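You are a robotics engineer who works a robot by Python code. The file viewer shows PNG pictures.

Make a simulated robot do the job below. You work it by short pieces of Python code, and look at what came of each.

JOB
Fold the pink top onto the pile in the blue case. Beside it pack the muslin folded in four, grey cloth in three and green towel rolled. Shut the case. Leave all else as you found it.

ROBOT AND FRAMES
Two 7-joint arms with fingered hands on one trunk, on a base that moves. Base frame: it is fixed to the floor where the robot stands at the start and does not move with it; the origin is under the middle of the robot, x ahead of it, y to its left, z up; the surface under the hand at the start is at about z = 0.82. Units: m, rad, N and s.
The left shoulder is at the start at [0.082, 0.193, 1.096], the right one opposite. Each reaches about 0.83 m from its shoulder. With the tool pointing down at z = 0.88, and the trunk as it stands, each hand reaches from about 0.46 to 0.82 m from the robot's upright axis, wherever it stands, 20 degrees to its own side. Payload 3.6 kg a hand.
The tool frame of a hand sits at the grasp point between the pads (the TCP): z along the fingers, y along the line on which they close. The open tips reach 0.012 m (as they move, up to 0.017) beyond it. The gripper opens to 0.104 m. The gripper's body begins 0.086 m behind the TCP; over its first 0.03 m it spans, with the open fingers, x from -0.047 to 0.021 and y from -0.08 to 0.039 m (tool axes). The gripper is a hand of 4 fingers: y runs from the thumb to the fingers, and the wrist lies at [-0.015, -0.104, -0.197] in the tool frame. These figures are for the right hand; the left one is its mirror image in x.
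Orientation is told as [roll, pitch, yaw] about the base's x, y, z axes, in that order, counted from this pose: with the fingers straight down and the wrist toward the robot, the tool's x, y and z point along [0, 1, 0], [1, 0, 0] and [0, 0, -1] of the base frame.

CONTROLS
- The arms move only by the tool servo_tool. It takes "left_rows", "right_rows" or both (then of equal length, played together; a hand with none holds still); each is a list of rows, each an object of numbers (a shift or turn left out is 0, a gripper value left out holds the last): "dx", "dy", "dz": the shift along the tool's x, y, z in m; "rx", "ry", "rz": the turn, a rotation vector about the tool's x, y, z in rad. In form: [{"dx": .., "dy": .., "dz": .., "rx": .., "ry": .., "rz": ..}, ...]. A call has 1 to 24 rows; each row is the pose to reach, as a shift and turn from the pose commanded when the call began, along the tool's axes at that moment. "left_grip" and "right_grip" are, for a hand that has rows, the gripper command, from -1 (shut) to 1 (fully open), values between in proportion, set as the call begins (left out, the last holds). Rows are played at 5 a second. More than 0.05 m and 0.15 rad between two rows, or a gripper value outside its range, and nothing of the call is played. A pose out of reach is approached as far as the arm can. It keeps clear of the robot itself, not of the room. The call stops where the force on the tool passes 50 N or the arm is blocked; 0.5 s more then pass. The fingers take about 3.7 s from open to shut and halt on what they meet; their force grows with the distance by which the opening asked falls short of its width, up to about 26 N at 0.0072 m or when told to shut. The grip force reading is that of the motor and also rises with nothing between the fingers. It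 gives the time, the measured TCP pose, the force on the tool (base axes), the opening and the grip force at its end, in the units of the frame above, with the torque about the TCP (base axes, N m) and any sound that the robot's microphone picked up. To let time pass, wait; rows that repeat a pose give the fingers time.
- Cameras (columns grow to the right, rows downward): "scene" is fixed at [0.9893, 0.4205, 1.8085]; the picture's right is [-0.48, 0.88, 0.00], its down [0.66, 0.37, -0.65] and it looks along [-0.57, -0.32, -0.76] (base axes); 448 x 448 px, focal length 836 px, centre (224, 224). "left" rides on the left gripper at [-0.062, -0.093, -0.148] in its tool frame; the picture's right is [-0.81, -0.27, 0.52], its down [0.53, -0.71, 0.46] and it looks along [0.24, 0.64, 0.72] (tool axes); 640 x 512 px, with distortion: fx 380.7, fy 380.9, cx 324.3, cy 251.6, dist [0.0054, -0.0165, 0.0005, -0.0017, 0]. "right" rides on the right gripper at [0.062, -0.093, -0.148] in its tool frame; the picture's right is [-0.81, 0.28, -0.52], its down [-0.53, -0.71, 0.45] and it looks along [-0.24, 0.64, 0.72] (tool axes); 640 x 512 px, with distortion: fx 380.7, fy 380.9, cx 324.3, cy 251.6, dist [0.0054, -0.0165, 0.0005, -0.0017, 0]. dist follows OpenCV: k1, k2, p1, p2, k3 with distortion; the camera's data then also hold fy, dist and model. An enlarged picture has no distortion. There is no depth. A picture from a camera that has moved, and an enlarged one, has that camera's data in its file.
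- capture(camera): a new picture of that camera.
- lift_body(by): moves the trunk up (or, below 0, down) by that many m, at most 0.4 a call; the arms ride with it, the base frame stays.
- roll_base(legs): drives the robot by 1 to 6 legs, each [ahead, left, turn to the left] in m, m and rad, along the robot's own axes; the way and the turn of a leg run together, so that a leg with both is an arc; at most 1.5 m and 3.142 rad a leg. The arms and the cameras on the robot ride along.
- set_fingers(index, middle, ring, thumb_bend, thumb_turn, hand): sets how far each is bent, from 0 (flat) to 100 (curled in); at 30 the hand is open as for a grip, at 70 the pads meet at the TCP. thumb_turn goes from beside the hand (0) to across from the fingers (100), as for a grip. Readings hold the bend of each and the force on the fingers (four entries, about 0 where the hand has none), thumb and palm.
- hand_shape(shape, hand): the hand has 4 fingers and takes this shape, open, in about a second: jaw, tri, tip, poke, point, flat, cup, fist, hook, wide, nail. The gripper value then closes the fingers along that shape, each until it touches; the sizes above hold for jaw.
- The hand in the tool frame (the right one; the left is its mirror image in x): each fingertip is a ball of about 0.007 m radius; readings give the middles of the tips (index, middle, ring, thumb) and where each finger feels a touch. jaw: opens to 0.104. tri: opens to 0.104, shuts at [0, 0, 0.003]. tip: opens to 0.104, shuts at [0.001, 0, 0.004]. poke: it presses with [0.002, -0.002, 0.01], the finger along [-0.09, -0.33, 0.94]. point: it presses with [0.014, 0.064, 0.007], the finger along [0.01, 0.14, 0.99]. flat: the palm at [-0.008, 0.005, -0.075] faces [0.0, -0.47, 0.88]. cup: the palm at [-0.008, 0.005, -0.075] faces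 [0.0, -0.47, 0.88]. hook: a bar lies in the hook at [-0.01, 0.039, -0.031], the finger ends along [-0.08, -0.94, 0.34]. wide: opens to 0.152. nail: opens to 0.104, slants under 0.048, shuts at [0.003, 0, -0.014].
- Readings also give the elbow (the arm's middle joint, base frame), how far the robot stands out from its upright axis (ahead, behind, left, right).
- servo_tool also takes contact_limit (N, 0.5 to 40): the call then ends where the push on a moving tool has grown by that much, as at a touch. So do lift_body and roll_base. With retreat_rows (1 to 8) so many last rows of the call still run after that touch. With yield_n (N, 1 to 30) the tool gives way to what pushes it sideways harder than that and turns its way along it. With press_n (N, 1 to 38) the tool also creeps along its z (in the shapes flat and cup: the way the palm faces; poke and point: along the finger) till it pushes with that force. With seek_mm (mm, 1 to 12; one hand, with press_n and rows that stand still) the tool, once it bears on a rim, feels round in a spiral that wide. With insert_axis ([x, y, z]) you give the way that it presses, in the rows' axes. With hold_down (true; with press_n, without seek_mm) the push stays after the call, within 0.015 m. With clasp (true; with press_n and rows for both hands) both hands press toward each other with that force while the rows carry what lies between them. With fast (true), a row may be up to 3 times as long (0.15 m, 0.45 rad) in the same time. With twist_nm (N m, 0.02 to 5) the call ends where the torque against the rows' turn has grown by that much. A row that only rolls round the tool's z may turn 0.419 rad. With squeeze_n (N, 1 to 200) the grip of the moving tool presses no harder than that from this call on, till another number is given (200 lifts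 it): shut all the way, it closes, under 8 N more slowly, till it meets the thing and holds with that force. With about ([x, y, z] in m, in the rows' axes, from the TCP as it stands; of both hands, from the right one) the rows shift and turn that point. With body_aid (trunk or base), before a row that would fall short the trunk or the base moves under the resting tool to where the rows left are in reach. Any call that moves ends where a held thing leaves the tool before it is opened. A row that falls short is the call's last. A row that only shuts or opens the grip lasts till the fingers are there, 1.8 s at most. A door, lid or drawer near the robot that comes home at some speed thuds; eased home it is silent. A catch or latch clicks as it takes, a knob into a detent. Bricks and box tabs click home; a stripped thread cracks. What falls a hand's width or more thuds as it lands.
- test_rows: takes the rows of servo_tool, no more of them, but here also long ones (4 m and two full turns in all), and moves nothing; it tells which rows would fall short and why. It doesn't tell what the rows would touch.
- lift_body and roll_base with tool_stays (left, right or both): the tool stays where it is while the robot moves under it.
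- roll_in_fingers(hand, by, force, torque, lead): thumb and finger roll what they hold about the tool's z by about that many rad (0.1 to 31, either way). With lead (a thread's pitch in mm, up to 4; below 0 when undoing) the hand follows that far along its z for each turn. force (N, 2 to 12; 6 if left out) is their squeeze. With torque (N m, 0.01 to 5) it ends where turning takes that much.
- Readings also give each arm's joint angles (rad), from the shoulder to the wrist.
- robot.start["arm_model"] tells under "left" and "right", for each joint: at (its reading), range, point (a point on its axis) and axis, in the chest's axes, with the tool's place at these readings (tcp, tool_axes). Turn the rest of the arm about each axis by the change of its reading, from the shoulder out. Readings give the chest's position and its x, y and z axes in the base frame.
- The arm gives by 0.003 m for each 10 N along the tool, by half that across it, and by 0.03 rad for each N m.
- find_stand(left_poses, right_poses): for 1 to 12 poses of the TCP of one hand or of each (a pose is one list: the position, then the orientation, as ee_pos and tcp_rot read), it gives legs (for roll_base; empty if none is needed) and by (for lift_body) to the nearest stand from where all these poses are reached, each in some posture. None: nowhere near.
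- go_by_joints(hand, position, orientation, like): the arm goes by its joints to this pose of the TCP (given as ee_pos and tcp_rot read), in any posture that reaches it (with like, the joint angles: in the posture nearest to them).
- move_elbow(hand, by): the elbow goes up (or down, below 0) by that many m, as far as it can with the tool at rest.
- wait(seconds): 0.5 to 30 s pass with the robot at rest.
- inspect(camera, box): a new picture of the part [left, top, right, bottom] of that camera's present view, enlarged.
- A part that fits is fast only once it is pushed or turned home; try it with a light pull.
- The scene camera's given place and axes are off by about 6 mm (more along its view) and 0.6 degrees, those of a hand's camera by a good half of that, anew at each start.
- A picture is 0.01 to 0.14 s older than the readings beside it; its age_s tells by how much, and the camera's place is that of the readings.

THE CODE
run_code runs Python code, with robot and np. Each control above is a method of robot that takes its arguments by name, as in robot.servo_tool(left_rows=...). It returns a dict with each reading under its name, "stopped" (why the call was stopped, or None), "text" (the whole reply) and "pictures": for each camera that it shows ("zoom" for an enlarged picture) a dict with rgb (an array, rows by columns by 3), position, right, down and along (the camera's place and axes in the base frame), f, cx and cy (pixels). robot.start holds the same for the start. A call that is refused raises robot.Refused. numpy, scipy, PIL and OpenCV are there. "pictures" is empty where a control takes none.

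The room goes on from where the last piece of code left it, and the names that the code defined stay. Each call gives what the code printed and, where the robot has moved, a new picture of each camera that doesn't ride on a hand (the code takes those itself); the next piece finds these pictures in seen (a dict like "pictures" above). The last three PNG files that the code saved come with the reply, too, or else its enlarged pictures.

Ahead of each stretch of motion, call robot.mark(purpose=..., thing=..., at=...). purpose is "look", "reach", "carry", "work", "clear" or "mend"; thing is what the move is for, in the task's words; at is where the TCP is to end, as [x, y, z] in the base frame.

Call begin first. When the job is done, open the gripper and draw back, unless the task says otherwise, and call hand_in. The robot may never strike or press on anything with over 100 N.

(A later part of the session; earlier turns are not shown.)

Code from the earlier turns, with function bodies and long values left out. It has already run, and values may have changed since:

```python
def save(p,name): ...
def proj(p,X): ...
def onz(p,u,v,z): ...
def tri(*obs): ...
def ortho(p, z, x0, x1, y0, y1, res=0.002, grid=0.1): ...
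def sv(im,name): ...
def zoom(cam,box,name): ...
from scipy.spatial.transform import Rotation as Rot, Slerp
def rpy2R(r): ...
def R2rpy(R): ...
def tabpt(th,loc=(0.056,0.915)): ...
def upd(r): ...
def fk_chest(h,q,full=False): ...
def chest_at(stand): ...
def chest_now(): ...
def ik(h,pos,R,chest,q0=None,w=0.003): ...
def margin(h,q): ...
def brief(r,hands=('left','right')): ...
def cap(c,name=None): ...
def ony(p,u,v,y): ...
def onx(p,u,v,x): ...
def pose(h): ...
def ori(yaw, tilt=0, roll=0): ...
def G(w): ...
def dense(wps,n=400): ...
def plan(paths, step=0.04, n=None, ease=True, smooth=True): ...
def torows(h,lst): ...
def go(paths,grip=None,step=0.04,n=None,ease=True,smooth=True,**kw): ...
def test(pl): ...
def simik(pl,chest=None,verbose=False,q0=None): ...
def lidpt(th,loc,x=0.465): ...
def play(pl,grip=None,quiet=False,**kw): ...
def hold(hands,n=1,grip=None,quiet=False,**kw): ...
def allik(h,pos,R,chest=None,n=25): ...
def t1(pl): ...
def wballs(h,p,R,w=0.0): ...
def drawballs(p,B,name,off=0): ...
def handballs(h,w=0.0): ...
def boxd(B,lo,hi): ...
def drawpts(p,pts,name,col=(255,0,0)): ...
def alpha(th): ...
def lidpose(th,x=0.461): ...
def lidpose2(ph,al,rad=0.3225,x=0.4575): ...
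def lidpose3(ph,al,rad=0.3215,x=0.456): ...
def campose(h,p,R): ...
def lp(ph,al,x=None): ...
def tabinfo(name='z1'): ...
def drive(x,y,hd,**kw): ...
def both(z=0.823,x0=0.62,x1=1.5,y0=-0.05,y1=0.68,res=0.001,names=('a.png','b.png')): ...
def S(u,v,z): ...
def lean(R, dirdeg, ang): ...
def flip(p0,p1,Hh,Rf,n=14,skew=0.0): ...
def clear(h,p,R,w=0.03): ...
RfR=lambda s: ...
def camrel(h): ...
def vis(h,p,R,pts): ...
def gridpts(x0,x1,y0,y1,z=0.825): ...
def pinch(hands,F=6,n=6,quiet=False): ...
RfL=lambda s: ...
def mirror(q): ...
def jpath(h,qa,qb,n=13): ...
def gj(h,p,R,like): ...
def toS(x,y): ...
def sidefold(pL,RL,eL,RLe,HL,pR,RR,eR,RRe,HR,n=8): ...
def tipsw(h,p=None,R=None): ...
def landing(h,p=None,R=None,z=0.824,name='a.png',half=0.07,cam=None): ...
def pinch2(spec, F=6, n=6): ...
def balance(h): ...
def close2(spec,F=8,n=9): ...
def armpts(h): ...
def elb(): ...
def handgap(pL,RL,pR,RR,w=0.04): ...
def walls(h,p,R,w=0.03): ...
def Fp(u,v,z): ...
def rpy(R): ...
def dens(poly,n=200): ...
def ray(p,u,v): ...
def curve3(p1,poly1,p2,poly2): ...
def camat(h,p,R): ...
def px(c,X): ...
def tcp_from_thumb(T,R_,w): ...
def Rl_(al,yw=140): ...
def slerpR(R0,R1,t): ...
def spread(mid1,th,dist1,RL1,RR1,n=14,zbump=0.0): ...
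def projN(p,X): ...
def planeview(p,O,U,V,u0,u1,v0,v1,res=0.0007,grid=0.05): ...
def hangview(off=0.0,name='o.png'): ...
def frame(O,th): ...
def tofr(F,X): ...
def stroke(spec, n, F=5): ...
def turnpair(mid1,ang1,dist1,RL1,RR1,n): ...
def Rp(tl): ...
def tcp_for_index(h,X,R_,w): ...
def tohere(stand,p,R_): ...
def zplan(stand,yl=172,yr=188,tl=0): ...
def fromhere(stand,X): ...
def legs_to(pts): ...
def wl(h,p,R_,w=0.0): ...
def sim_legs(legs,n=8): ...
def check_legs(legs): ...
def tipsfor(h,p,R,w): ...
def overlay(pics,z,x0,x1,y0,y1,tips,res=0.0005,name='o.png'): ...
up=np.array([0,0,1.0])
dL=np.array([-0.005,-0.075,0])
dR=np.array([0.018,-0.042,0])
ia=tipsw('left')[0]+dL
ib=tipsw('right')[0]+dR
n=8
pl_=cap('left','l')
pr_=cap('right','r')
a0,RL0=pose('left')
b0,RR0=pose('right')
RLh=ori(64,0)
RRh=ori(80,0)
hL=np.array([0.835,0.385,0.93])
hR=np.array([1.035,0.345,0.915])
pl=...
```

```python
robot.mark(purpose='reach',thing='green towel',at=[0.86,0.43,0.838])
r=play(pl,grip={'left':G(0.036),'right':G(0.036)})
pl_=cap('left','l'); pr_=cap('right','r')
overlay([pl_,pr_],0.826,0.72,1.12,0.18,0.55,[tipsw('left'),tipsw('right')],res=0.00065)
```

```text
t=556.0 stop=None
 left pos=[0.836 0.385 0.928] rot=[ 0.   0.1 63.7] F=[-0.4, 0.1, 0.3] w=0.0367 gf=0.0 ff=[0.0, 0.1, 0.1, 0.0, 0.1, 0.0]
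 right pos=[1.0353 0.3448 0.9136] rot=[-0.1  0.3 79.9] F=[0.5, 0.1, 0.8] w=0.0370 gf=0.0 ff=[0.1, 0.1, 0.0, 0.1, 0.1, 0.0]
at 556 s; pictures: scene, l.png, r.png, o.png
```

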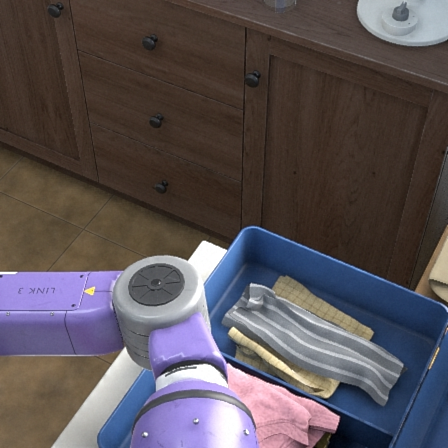

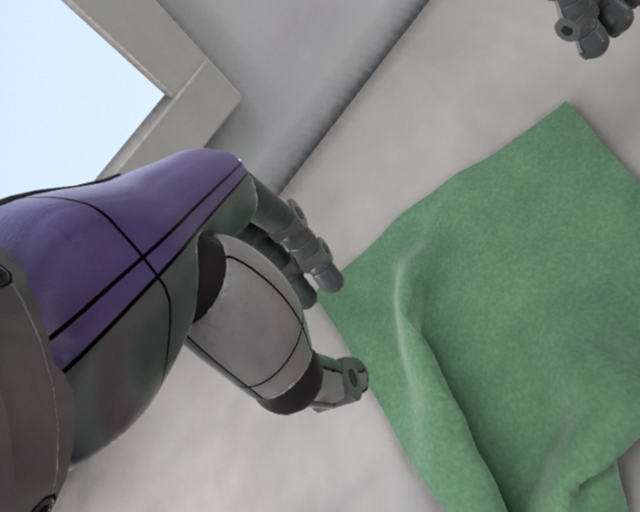

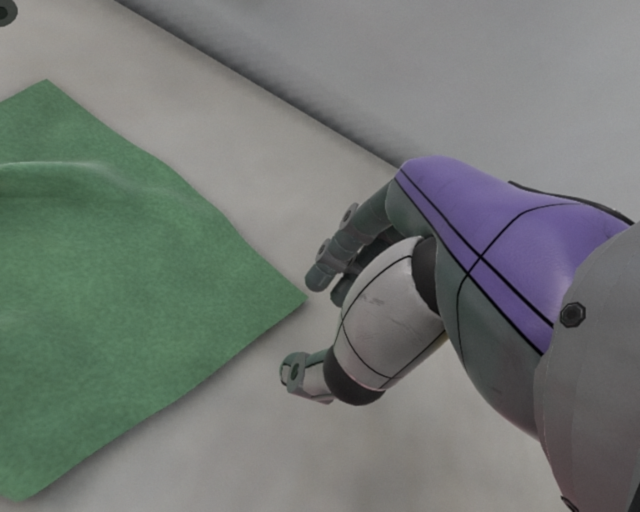

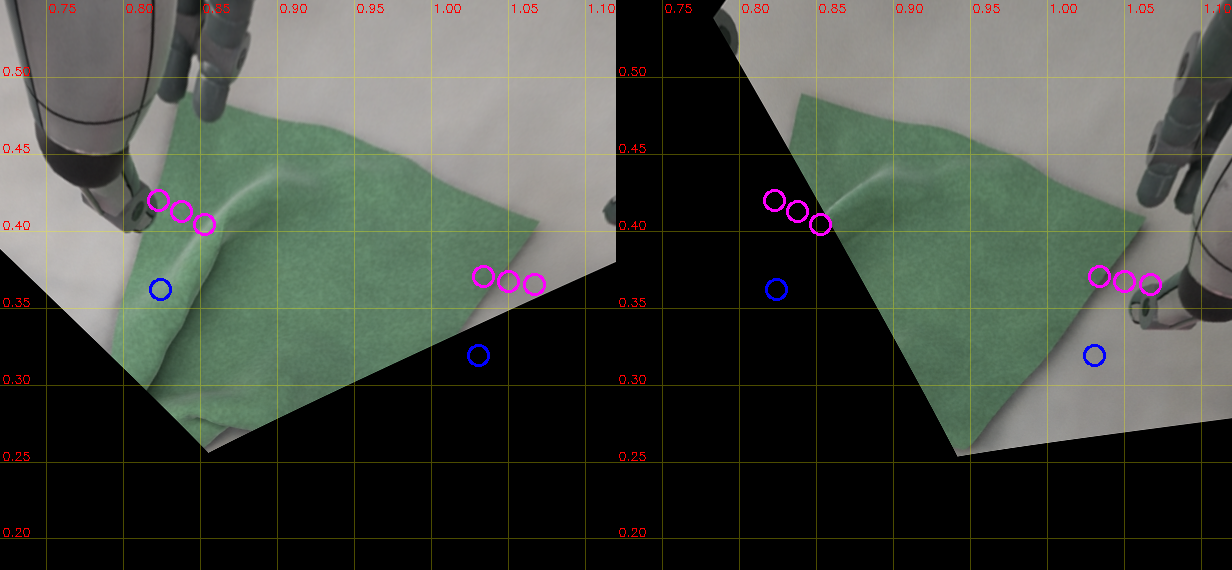

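```python
RLg=ori(64,0); RRg=ori(77,-0.7)
gL=tcp_for_index('left',[0.873,0.469,0.835],RLg,0.0367); gR=tcp_for_index('right',[1.023,0.412,0.835],RRg,0.037)
print(gL,gR,handgap(gL,RLg,gR,RRg),np.linalg.norm(gL-gR))
pl=plan({'left':[(gL+up*0.035,RLg),(gL,RLg)],'right':[(gR+up*0.03,RRg),(gR,RRg)]},step=0.025)
print(t1(pl))
r=play(pl)
pl_=cap('left','l'); pr_=cap('right','r')
overlay([pl_,pr_],0.826,0.78,1.10,0.30,0.53,[tipsw('left'),tipsw('right')],res=0.00055)
```

```text
[0.8562 0.4479 0.8392] [1.0227 0.3849 0.8395] 0.033 0.17796533162660616
['every row is in reach']
t=557.8 stop=None
 left pos=[0.8567 0.4474 0.8393] rot=[ 0.   0.2 63.7] F=[-0.3, 0.1, 0.1] w=0.0367 gf=0.0 ff=[0.0, 0.0, 0.0, 0.1, 0.0, 0.0]
 right pos=[1.0223 0.3852 0.8396] rot=[ 0.2  0.8 77.3] F=[0.6, 0.2, 0.9] w=0.0370 gf=0.0 ff=[0.0, 0.1, 0.1, 0.1, 0.1, 0.0]
at 558 s; pictures: scene, l.png, r.png, o.png
```

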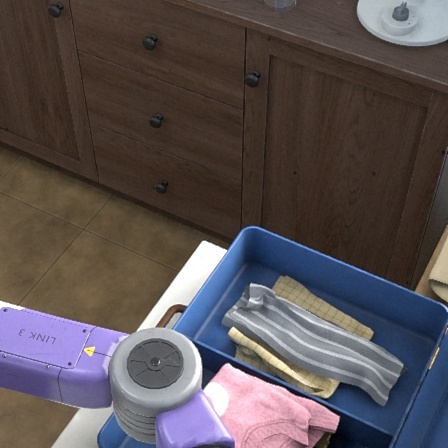

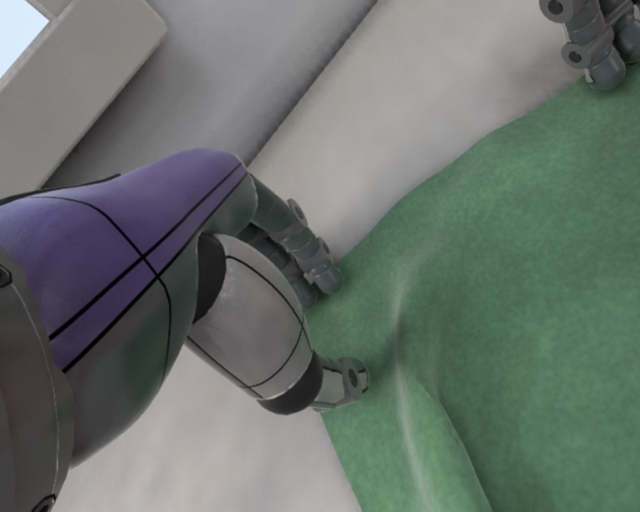

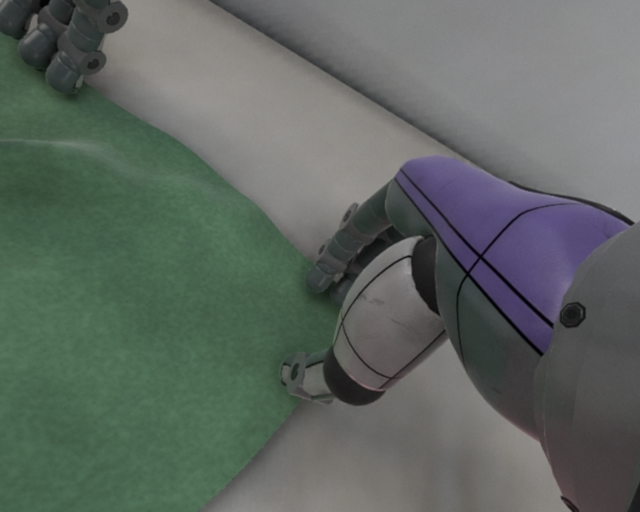

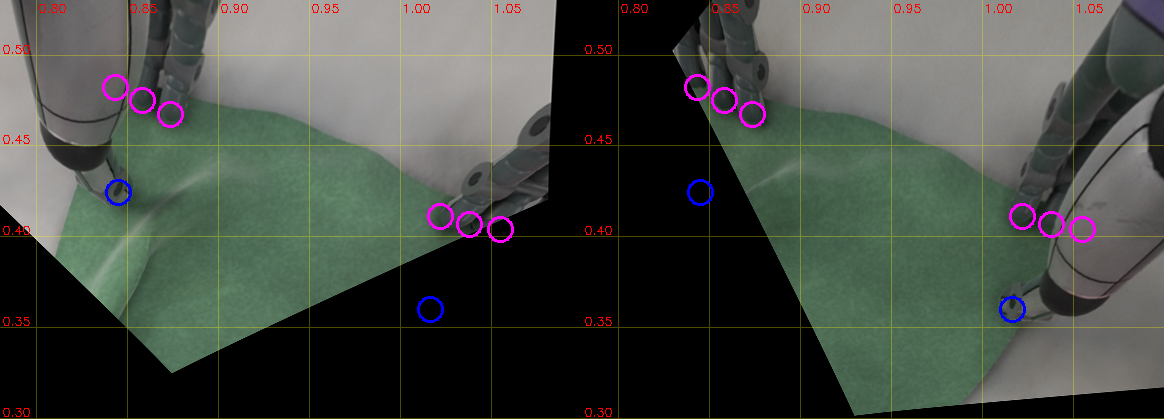

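```python
robot.mark(purpose='work',thing='green towel',at=[0.857,0.447,0.835])
r=hold(['left','right'],n=6,press_n=8)
print(balance('left'),balance('right'))
r=close2({'left':0.0,'right':0.0},F=8)
zl=zoom('left',[220,170,480,420],'a'); zr=zoom('right',[160,170,420,420],'b')
```

```text
t=559.4 stop=None
 left pos=[0.8563 0.4474 0.8343] rot=[ 0.  -0.2 63.7] F=[-1.4, -0.6, 7.8] w=0.0359 gf=0.0 ff=[0.0, 0.1, 0.1, 0.1, 0.1, 0.1]
 right pos=[1.0223 0.3852 0.8344] rot=[ 0.3  0.4 77.2] F=[0.4, 0.9, 8.2] w=0.0334 gf=0.1 ff=[0.1, 0.0, 0.1, 0.0, 0.0, 0.0]
(array([-0.0023,  0.0097]), array([-1.4, -0.6,  7.8]), array([ 0.06, -0.05, -0.01])) (array([-0.0006, -0.0136]), array([0.4, 0.9, 8.2]), array([-0.11,  0.02,  0.  ]))
t=563.0 stop=None
 left pos=[0.8567 0.4473 0.8347] rot=[ 0.  -0.1 63.7] F=[-1.2, -0.5, 8.9] w=0.0000 gf=25.9 ff=[0.0, 0.1, 0.0, 0.0, 0.1, 0.0]
 right pos=[1.0218 0.3846 0.8347] rot=[ 0.3  0.5 77.3] F=[0.9, 0.8, 7.5] w=0.0000 gf=25.3 ff=[0.0, 0.1, 0.0, 0.0, 0.0, 0.0]
at 563 s; pictures: scene, a.png, b.png
```

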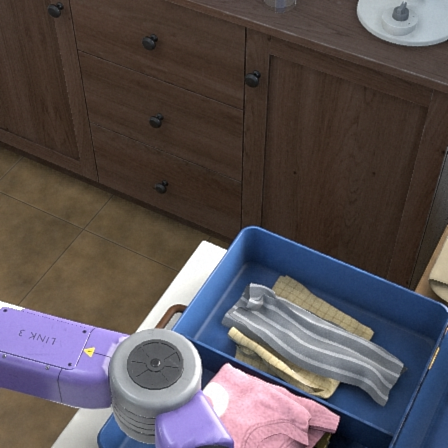

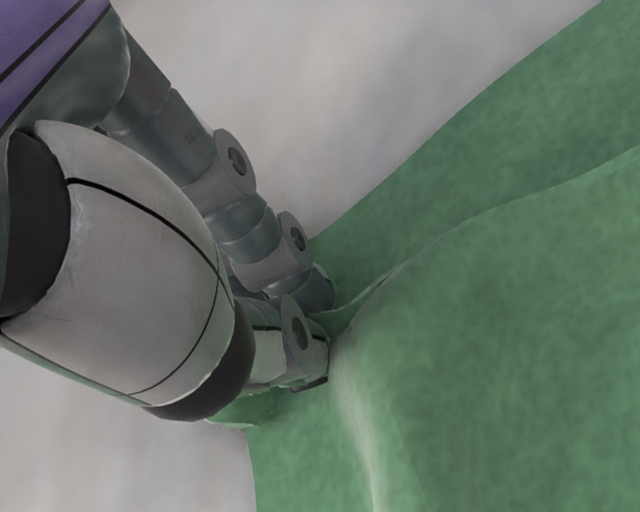

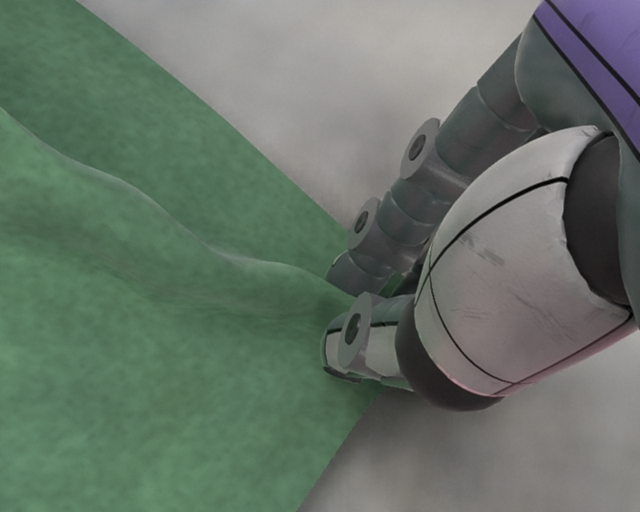

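```python
a0,RL0=pose('left'); b0,RR0=pose('right')
m0=(a0+b0)/2; L0=np.linalg.norm(b0-a0); print(m0,L0,np.degrees(np.arctan2(*(b0-a0)[[1,0]])))
def pair(mid,ang,L,tilt,toe=7,roll=0):
    d=np.array([np.cos(np.radians(ang)),np.sin(np.radians(ang)),0])*L/2
    ax=d/np.linalg.norm(d)
    T=Rot.from_rotvec(ax*np.radians(tilt)).as_matrix()
    return (np.array(mid)-d,T@ori(90+ang-toe,0)),(np.array(mid)+d,T@ori(90+ang+toe,0))
def pairplan(wps,step=0.03,n=None,**k):
    A=[pair(*w) for w in wps]
    return plan({'left':[a[0] for a in A],'right':[a[1] for a in A]},step=step,n=n,**k)
print(np.round(pair(m0,-20,L0,20,0)[0][1]-ori(70,20),3))
pl=pairplan([(m0+[-0.003,-0.008,0.055],-19,L0,5)],step=0.02)
print(t1(pl))
robot.mark(purpose='work',thing='green towel',at=[0.84,0.30,1.09])
r=play(pl)
pl_=cap('left','l'); pr_=cap('right','r')
pl2=pairplan([([0.925,0.35,1.0],-10,L0,18),([0.915,0.30,1.10],0,L0,28)],step=0.03)
print(t1(pl2),handgap(*pl2['left'][-1],*pl2['right'][-1],0.0),min(clear('left',p,R)[1] for p,R in pl2['left']))
```

```text
[0.9393 0.4159 0.8347] 0.1766049263186053 -20.795266714350294
[[ 0. -0. -0.]
 [-0. -0. -0.]
 [ 0. -0.  0.]]
['every row is in reach']
t=564.4 stop=None
 left pos=[0.8521 0.4366 0.8849] rot=[ 0.6 -4.4 64.1] F=[-0.1, 0.1, 0.1] w=0.0000 gf=26.0 ff=[0.0, 0.1, 0.0, 0.0, 0.0, 0.1]
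 right pos=[1.0201 0.3795 0.8851] rot=[-0.6 -4.6 77.6] F=[0.4, 0.4, 0.5] w=0.0000 gf=26.1 ff=[0.0, 0.0, 0.0, 0.0, 0.0, 0.0]
  !! left off by 0.005
  !! right off by 0.005
['every row is in reach'] 0.033 0.121
at 565 s; pictures: scene, l.png, r.png
```

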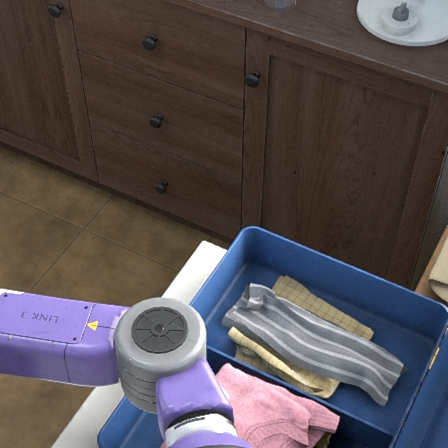

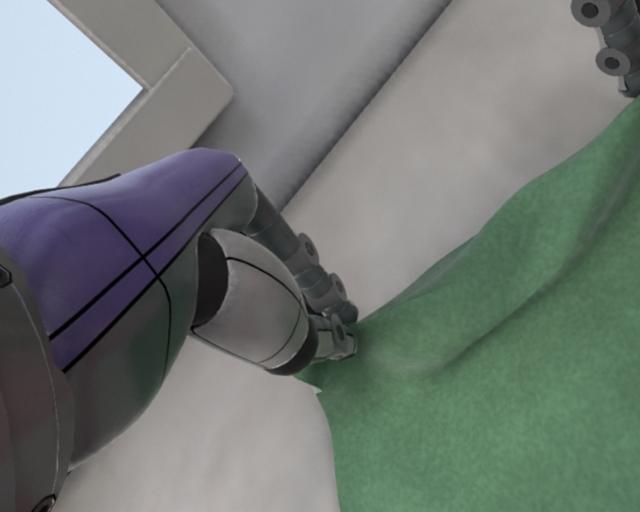

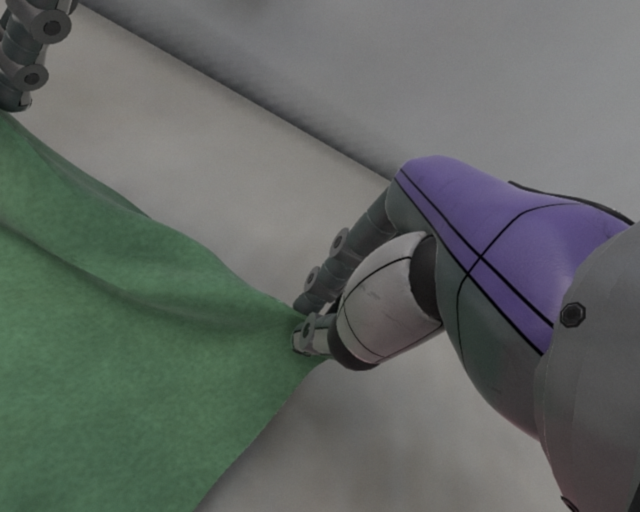

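```python
pl2=pairplan([([0.925,0.34,1.0],-10,0.181,18),([0.915,0.27,1.095],0,0.183,28)],step=0.03)
print(t1(pl2))
r=play(pl2)
pl_=cap('left','l'); pr_=cap('right','r')
hangview()
```

```text
['every row is in reach']
t=567.4 stop=None
 left pos=[0.8233 0.2691 1.0938] rot=[  3.5 -27.9  82.2] F=[1.0, 0.1, -0.2] w=0.0000 gf=25.8 ff=[0.1, 0.0, 0.0, 0.0, 0.0, 0.1]
 right pos=[1.0061 0.2691 1.0943] rot=[ -4.2 -27.7  98.4] F=[-0.6, 0.4, 1.1] w=0.0000 gf=26.0 ff=[0.0, 0.1, 0.1, 0.0, 0.1, 0.1]
at 568 s; pictures: scene, l.png, r.png, o.png
```

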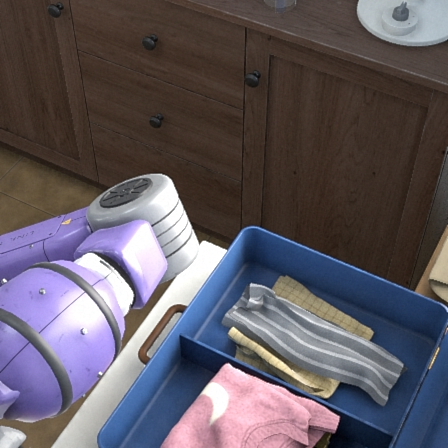

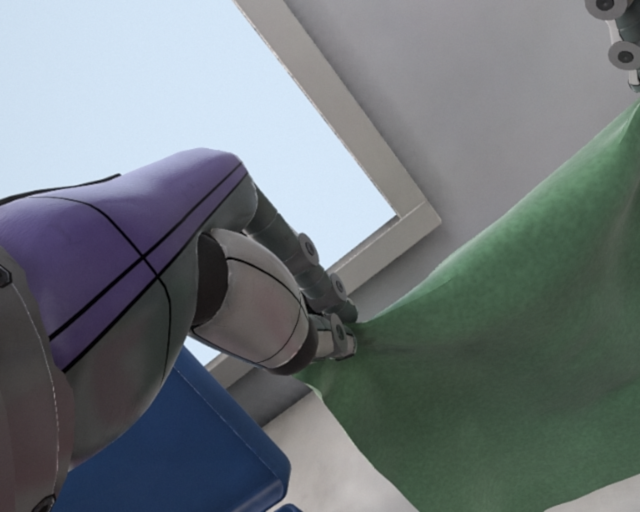

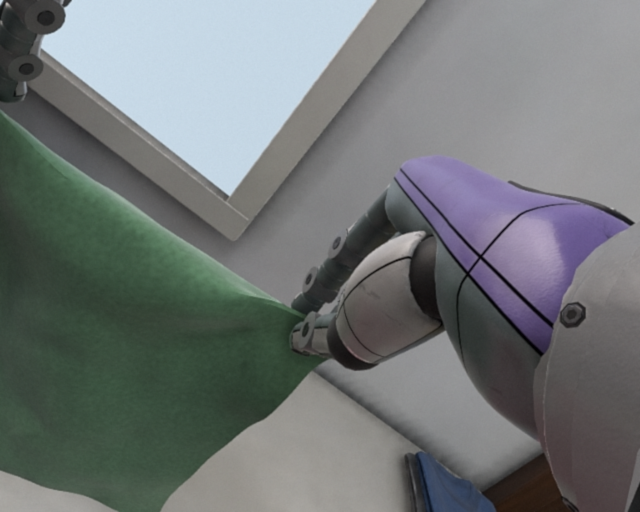

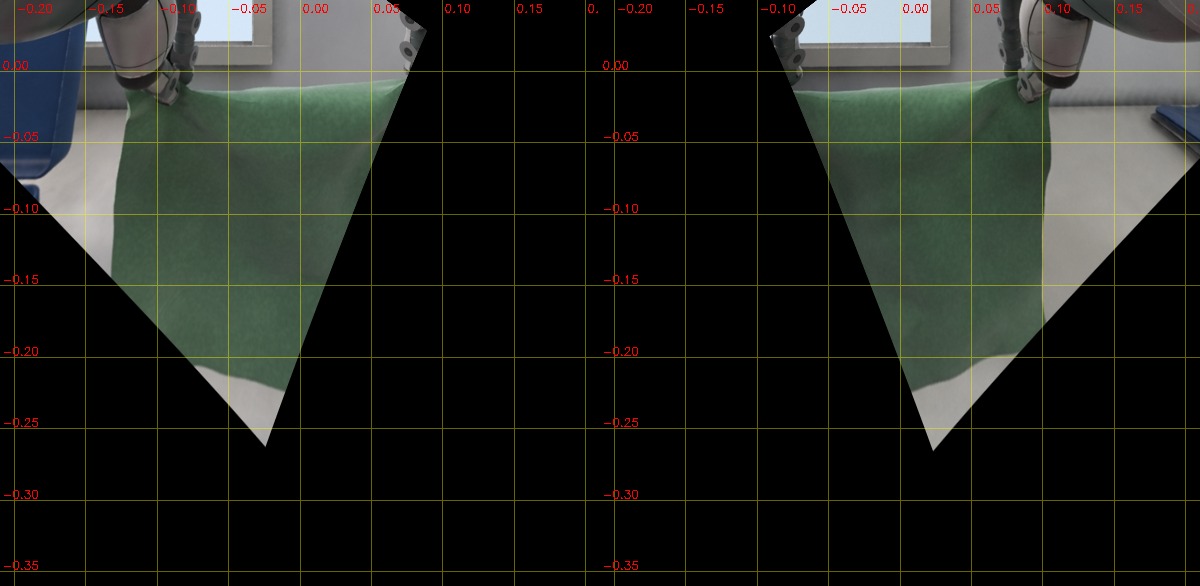

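```python
for w in [([0.915,0.21,1.058],0,0.183,8),([0.915,0.21,1.058],0,0.183,14),([0.915,0.23,1.058],0,0.183,8)]:
    pl=pairplan([w],step=0.02); print(w,t1(pl))
```

```text
([0.915, 0.21, 1.058], 0, 0.183, 8) ["left hand would fall short: row 4, 5, 6, 7 (row 4: the arm would meet the robot's body; short by 0.012 m and 0.07 rad; the last pose is in reach with the trunk moved by 0.05 m; with body_aid the robot looks for a place from which the rows are in reach)"]
([0.915, 0.21, 1.058], 0, 0.183, 14) ["left hand would fall short: row 4, 5 (row 4: the arm would meet the robot's body; short by 0.018 m and 0.07 rad; the last pose is in reach with the trunk moved by 0.05 m; with body_aid the robot looks for a place from which the rows are in reach)"]
([0.915, 0.23, 1.058], 0, 0.183, 8) ['every row is in reach']
at 571 s; pictures: scene
```

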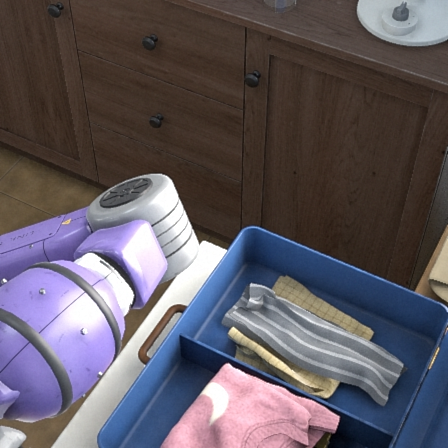

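```python
pl=pairplan([([0.915,0.24,1.058],0,0.183,6)],step=0.02); print(t1(pl))
r=play(pl)
pl_=cap('left','l'); pr_=cap('right','r')
hangview()
```

```text
['every row is in reach']
t=573.6 stop=None
 left pos=[0.8237 0.2402 1.0571] rot=[ 0.7 -6.2 83.3] F=[1.0, 0.0, -0.1] w=0.0000 gf=26.4 ff=[0.1, 0.1, 0.0, 0.0, 0.0, 0.1]
 right pos=[1.0066 0.2408 1.0584] rot=[-0.6 -6.3 97.3] F=[-0.4, 0.6, 0.8] w=0.0000 gf=25.8 ff=[0.1, 0.0, 0.0, 0.0, 0.0, 0.0]
at 574 s; pictures: scene, l.png, r.png, o.png
```

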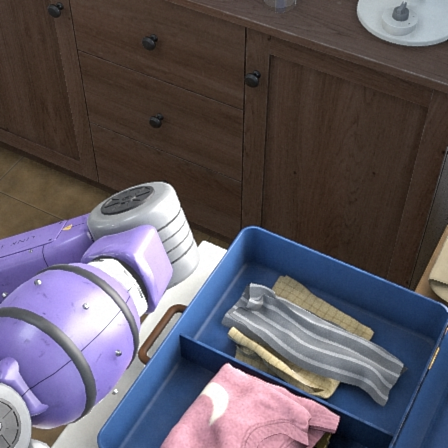

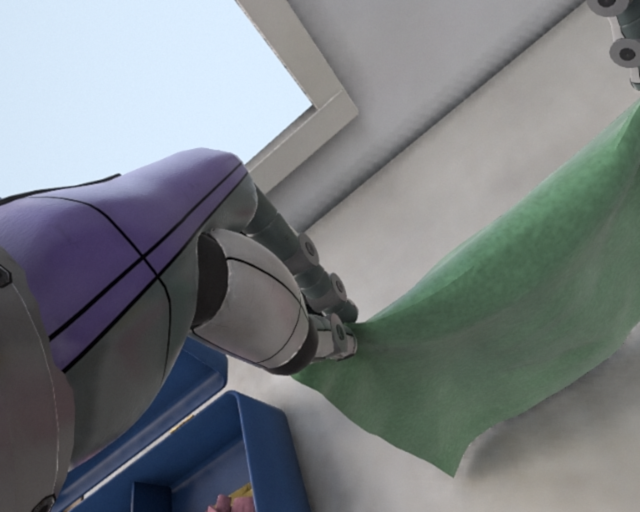

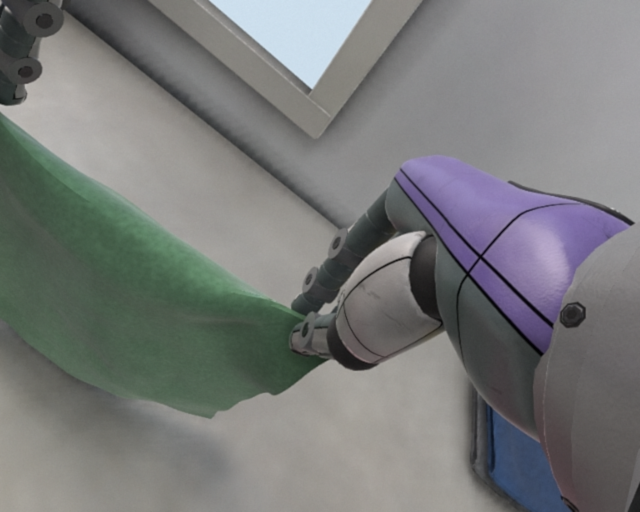

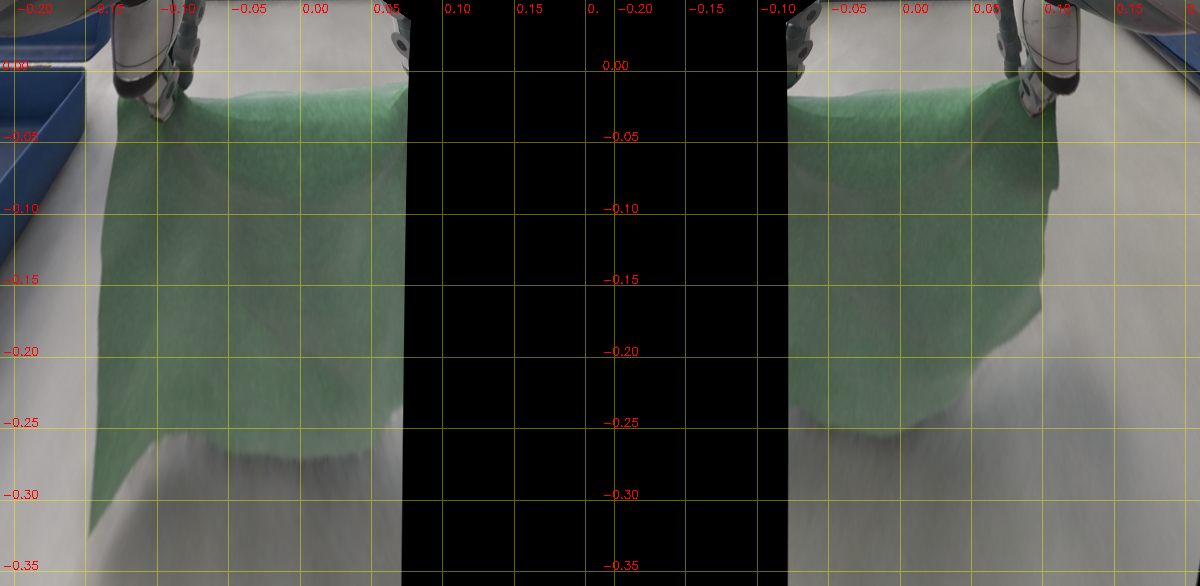

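```python
zl=zoom('left',[340,230,640,500],'a'); zr=zoom('right',[0,240,330,480],'b')
```

```text
at 575 s; pictures: a.png, b.png
```

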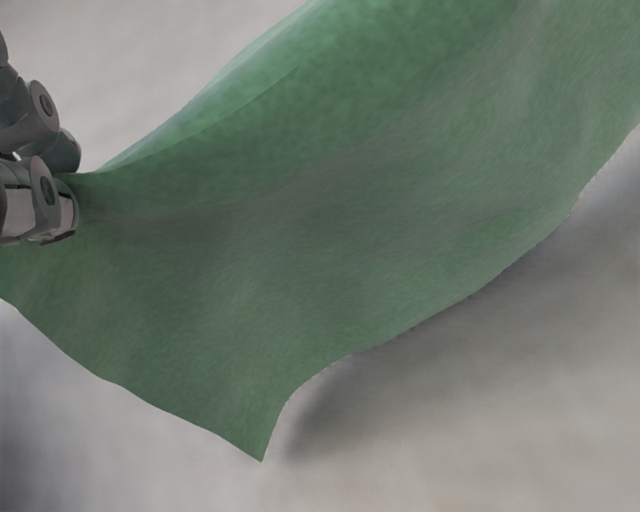

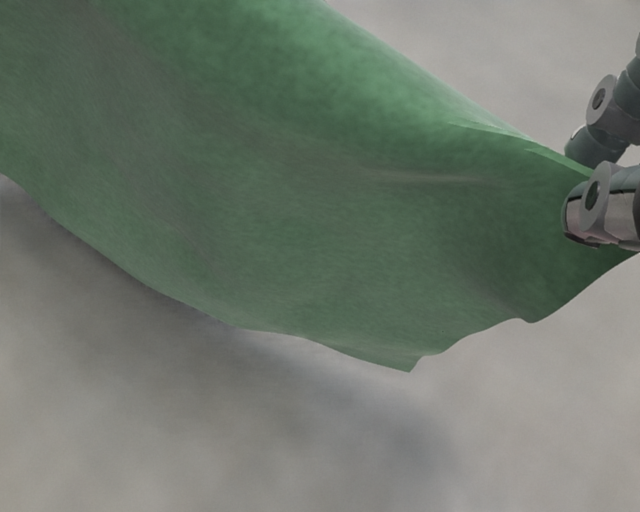

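```python
pl=pairplan([([0.915,0.295,1.037],0,0.183,6),([0.915,0.375,0.968],0,0.183,8),([0.915,0.45,0.892],0,0.183,10),([0.915,0.485,0.862],0,0.183,10)],step=0.028)
print(t1(pl),len(pl['left']),min(clear('left',p,R)[1] for p,R in pl['left']))
robot.mark(purpose='work',thing='green towel',at=[0.823,0.485,0.84])
r=play(pl)
pl_=cap('left','l'); pr_=cap('right','r')
```

```text
['every row is in reach'] 13 0.109
t=577.7 stop=None
 left pos=[0.8248 0.485  0.8623] rot=[ 1.3 -9.6 82.5] F=[0.8, -0.2, -0.1] w=0.0000 gf=25.6 ff=[0.1, 0.0, 0.1, 0.0, 0.1, 0.1]
 right pos=[1.0071 0.4845 0.8608] rot=[-1.1 -9.6 97. ] F=[-0.8, 0.8, 1.3] w=0.0000 gf=25.9 ff=[0.1, 0.0, 0.0, 0.1, 0.0, 0.0]
at 578 s; pictures: scene, l.png, r.png
```

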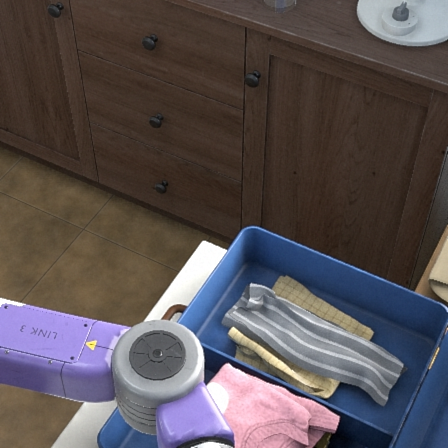

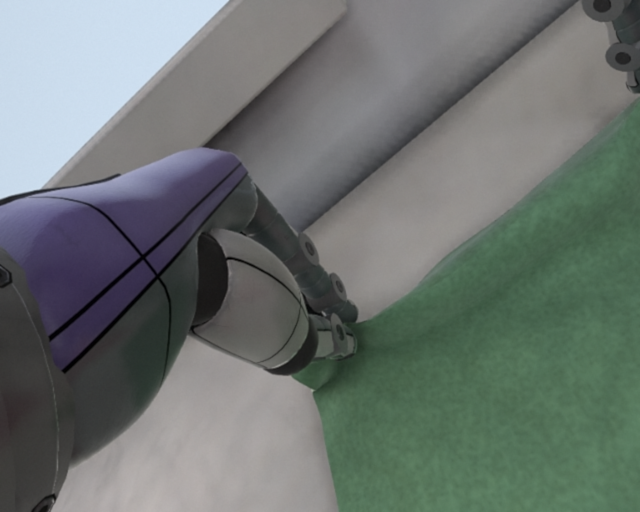

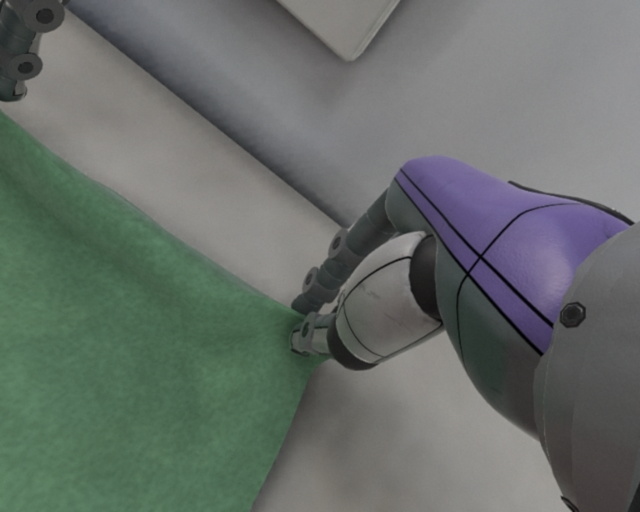

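```python
pl=pairplan([([0.915,0.472,0.846],0,0.181,4),([0.915,0.466,0.8365],0,0.180,-1)],step=0.01,n=4)
print(t1(pl))
r=play(pl)
robot.mark(purpose='clear',thing='green towel',at=[0.825,0.47,0.84])
r=upd(robot.servo_tool(left_rows=[{'dy':0.002*min(i+1,5)} for i in range(7)],right_rows=[{'dy':0.002*min(i+1,5)} for i in range(7)],left_grip=G(0.03),right_grip=G(0.03))); brief(r)
pl_=cap('left','l'); pr_=cap('right','r')
```

```text
['every row is in reach']
t=579.2 stop=None
 left pos=[0.8248 0.4662 0.8395] rot=[-0.2  0.5 83.2] F=[0.2, 1.6, 4.8] w=0.0000 gf=25.9 ff=[0.1, 0.0, 0.0, 0.0, 0.0, 0.1]
 right pos=[1.0054 0.4657 0.8389] rot=[ 0.2  0.8 96.7] F=[-0.1, 0.8, 4.1] w=0.0000 gf=26.2 ff=[0.1, 0.1, 0.0, 0.1, 0.1, 0.0]
t=581.1 stop=None
 left pos=[0.8254 0.4759 0.8369] rot=[ 0.   0.6 83.2] F=[-0.5, -0.9, 3.0] w=0.0277 gf=0.1 ff=[0.1, 0.0, 0.0, 0.0, 0.0, 0.0]
 right pos=[1.0038 0.4755 0.8372] rot=[ 0.2  0.9 96.8] F=[0.9, 0.2, 0.6] w=0.0312 gf=0.2 ff=[0.0, 0.0, 0.1, 0.0, 0.0, 0.1]
at 581 s; pictures: scene, l.png, r.png
```

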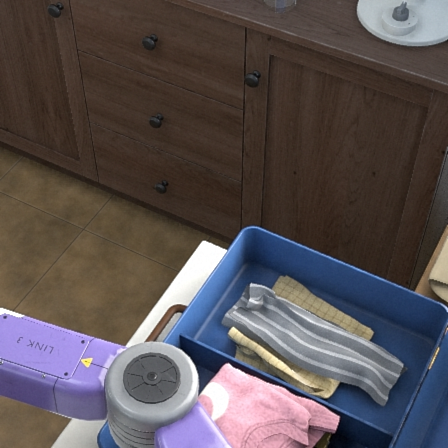

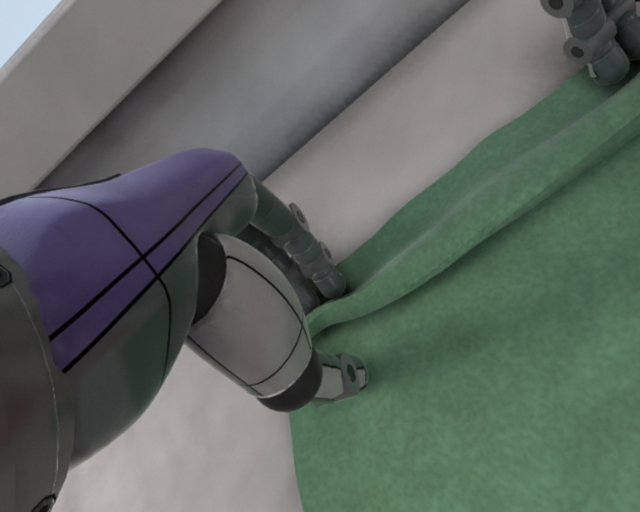

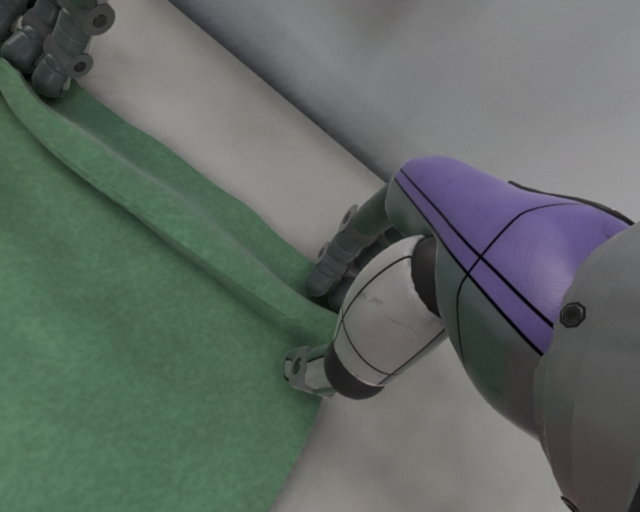

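```python
robot.mark(purpose='work',thing='green towel',at=[0.825,0.476,0.835])
r=stroke({'left':(0.062,0.0,5),'right':(0.062,0.0,5)},8,F=6)
pl_=cap('left','l'); pr_=cap('right','r')
```

```text
t=583.8 stop=None
 left pos=[0.8259 0.4765 0.8349] rot=[-0.1  0.2 83.2] F=[-0.8, 1.3, 6.2] w=0.0370 gf=0.4 ff=[0.1, 0.0, 0.1, 0.0, 0.1, 0.1]
 right pos=[1.0041 0.4756 0.8344] rot=[ 0.1  0.5 96.8] F=[0.5, 0.5, 5.6] w=0.0618 gf=0.0 ff=[0.0, 0.1, 0.0, 0.0, 0.1, 0.1]
at 584 s; pictures: scene, l.png, r.png
```

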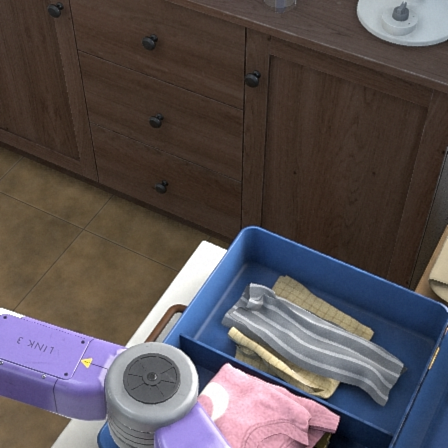

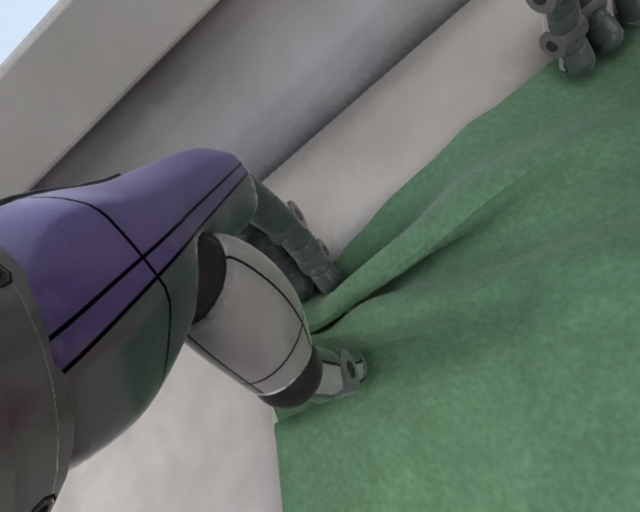

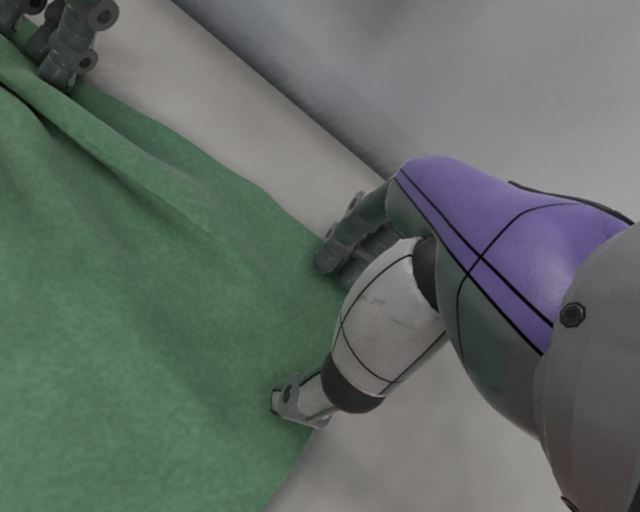

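```python
r=upd(robot.servo_tool(left_rows=[{'dz':-0.0015,'dy':0.002*min(i+1,3)} for i in range(5)],left_grip=G(0.066))); brief(r)
pl_=cap('left','l'); pr_=cap('right','r')
```

```text
t=585.3 stop=None
 left pos=[0.827  0.4819 0.8353] rot=[-0.1  0.4 83.1] F=[-0.4, 0.4, 3.1] w=0.0502 gf=4.8 ff=[0.0, 0.1, 0.1, 0.0, 0.1, 0.1]
 right pos=[1.0041 0.4759 0.8343] rot=[ 0.1  0.4 96.8] F=[0.5, 0.2, 6.2] w=0.0605 gf=0.0 ff=[0.1, 0.1, 0.1, 0.0, 0.1, 0.1]
at 586 s; pictures: scene, l.png, r.png
```

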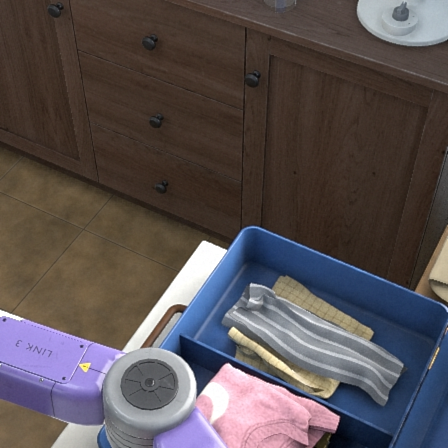

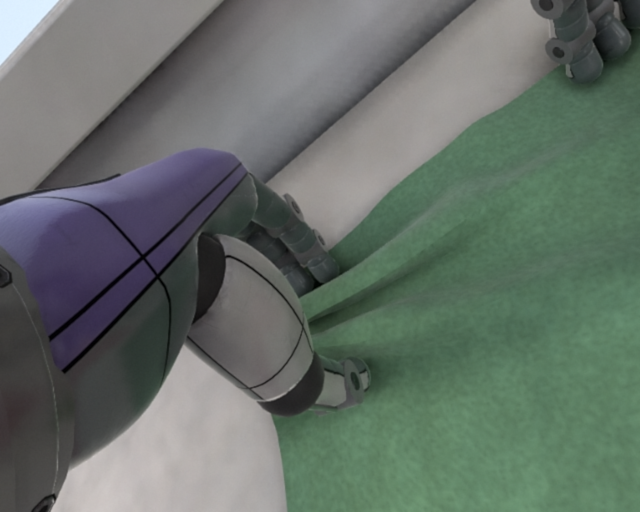

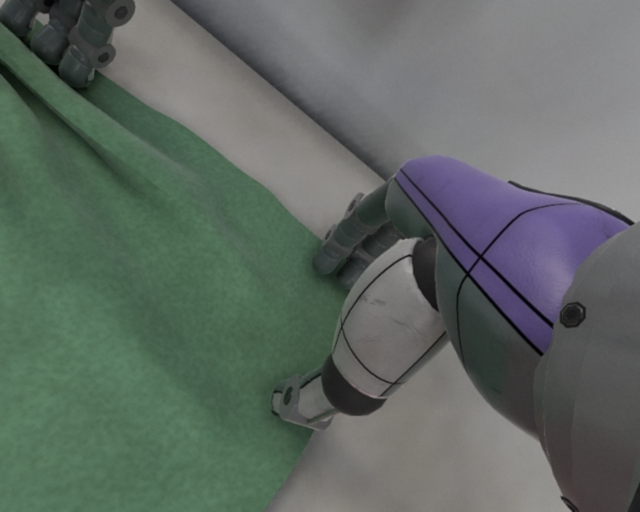

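```python
a0,RL0=pose('left'); b0,RR0=pose('right')
A=pair([0.915,0.245,0.925],0,0.19,0)
pl=plan({'left':[(a0+[0,-0.003,0.035],RL0),(a0+[0,-0.08,0.075],RL0),A[0]],'right':[(b0+[0,-0.003,0.035],RR0),(b0+[0,-0.08,0.075],RR0),A[1]]},step=0.035)
print(t1(pl))
robot.mark(purpose='reach',thing='green towel',at=[0.825,0.28,0.84])
k=2
r=play({h:pl[h][:k] for h in pl},quiet=True)
r=play({h:pl[h][k:] for h in pl},grip={'left':G(0.032),'right':G(0.032)})
pl_=cap('left','l'); pr_=cap('right','r')
overlay([pl_,pr_],0.825,0.74,1.10,0.18,0.55,[tipsw('left'),tipsw('right')],res=0.0006)
```

```text
['every row is in reach']
t=588.6 stop=None
 left pos=[0.8197 0.2451 0.9253] rot=[ 0.   0.  82.7] F=[-0.5, 0.3, 0.4] w=0.0328 gf=0.0 ff=[0.0, 0.1, 0.0, 0.0, 0.0, 0.0]
 right pos=[1.0108 0.2457 0.9248] rot=[-0.3  0.1 97.2] F=[0.2, 0.5, 0.8] w=0.0306 gf=0.1 ff=[0.1, 0.0, 0.1, 0.0, 0.0, 0.0]
at 589 s; pictures: scene, l.png, r.png, o.png
```

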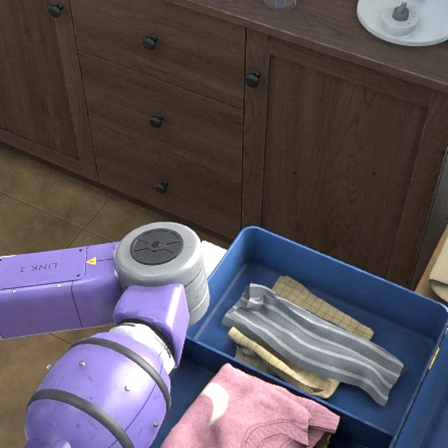

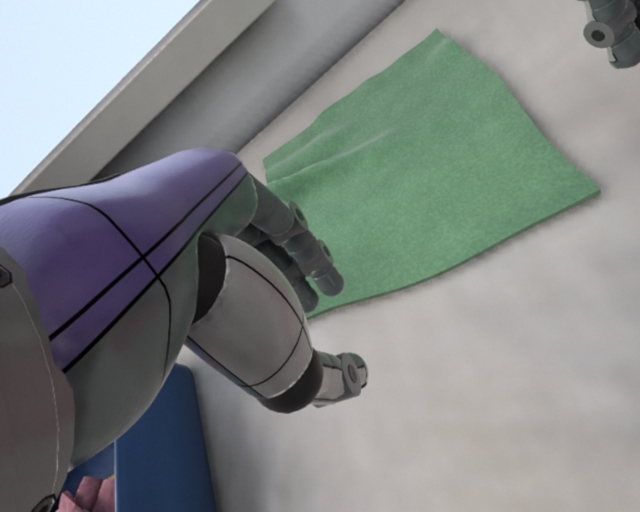

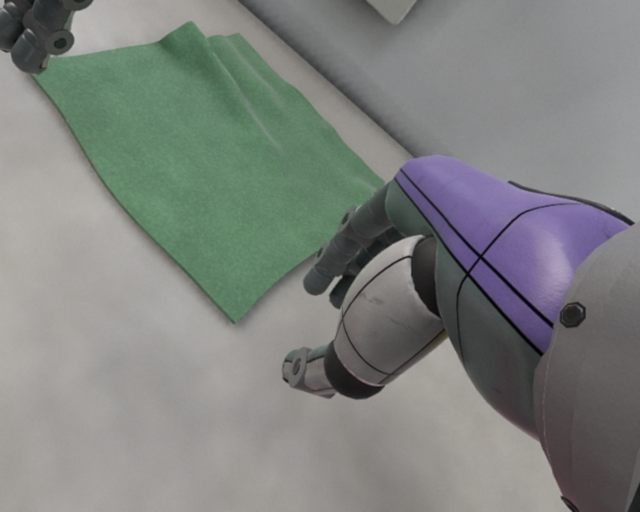

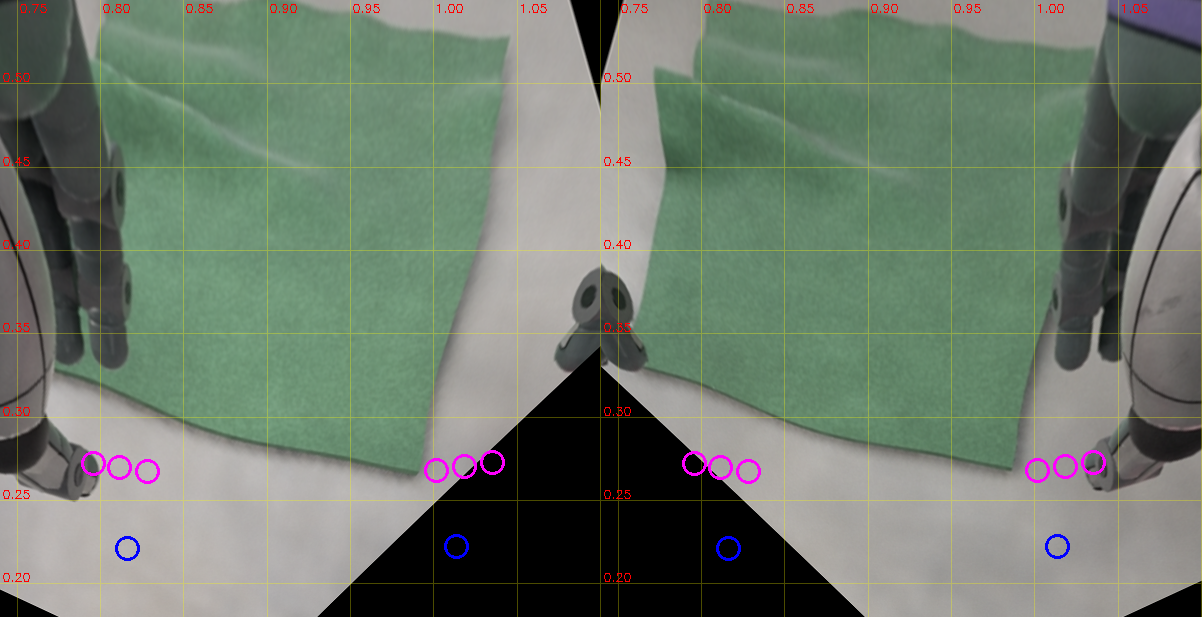

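```python
ang=-15.5
RLg=ori(90+ang-6,0); RRg=ori(90+ang+6,-0.7)
TL=np.array([0.789,0.333,0.836]); TR=np.array([0.960,0.282,0.836])
gL=TL-RLg@np.array([0,-0.0245,0.003]); gR=TR-RRg@np.array([0,-0.0235,0.003])
print(gL,gR,handgap(gL,RLg,gR,RRg),np.linalg.norm(gL-gR),clear('left',gL,RLg))
pl=plan({'left':[(gL+[0,-0.012,0.035],RLg),(gL,RLg)],'right':[(gR+[0.008,-0.005,0.035],RRg),(gR,RRg)]},step=0.025)
print(t1(pl))
r=play(pl)
pl_=cap('left','l'); pr_=cap('right','r')
overlay([pl_,pr_],0.825,0.73,1.03,0.22,0.44,[tipsw('left'),tipsw('right')],res=0.0005)
```

```text
[0.798  0.3558 0.839 ] [0.9639 0.3052 0.8387] 0.026 0.173445190903692 [0.095 0.097 0.58 ]
['every row is in reach']
t=590.6 stop=None
 left pos=[0.7977 0.3557 0.8386] rot=[ 0.1  0.3 69. ] F=[-0.3, -0.2, 0.1] w=0.0328 gf=0.0 ff=[0.0, 0.0, 0.0, 0.0, 0.1, 0.0]
 right pos=[0.9634 0.3057 0.8386] rot=[ 0.1  0.7 80.5] F=[0.5, 0.1, 1.3] w=0.0306 gf=0.1 ff=[0.0, 0.1, 0.1, 0.0, 0.1, 0.0]
at 591 s; pictures: scene, l.png, r.png, o.png
```

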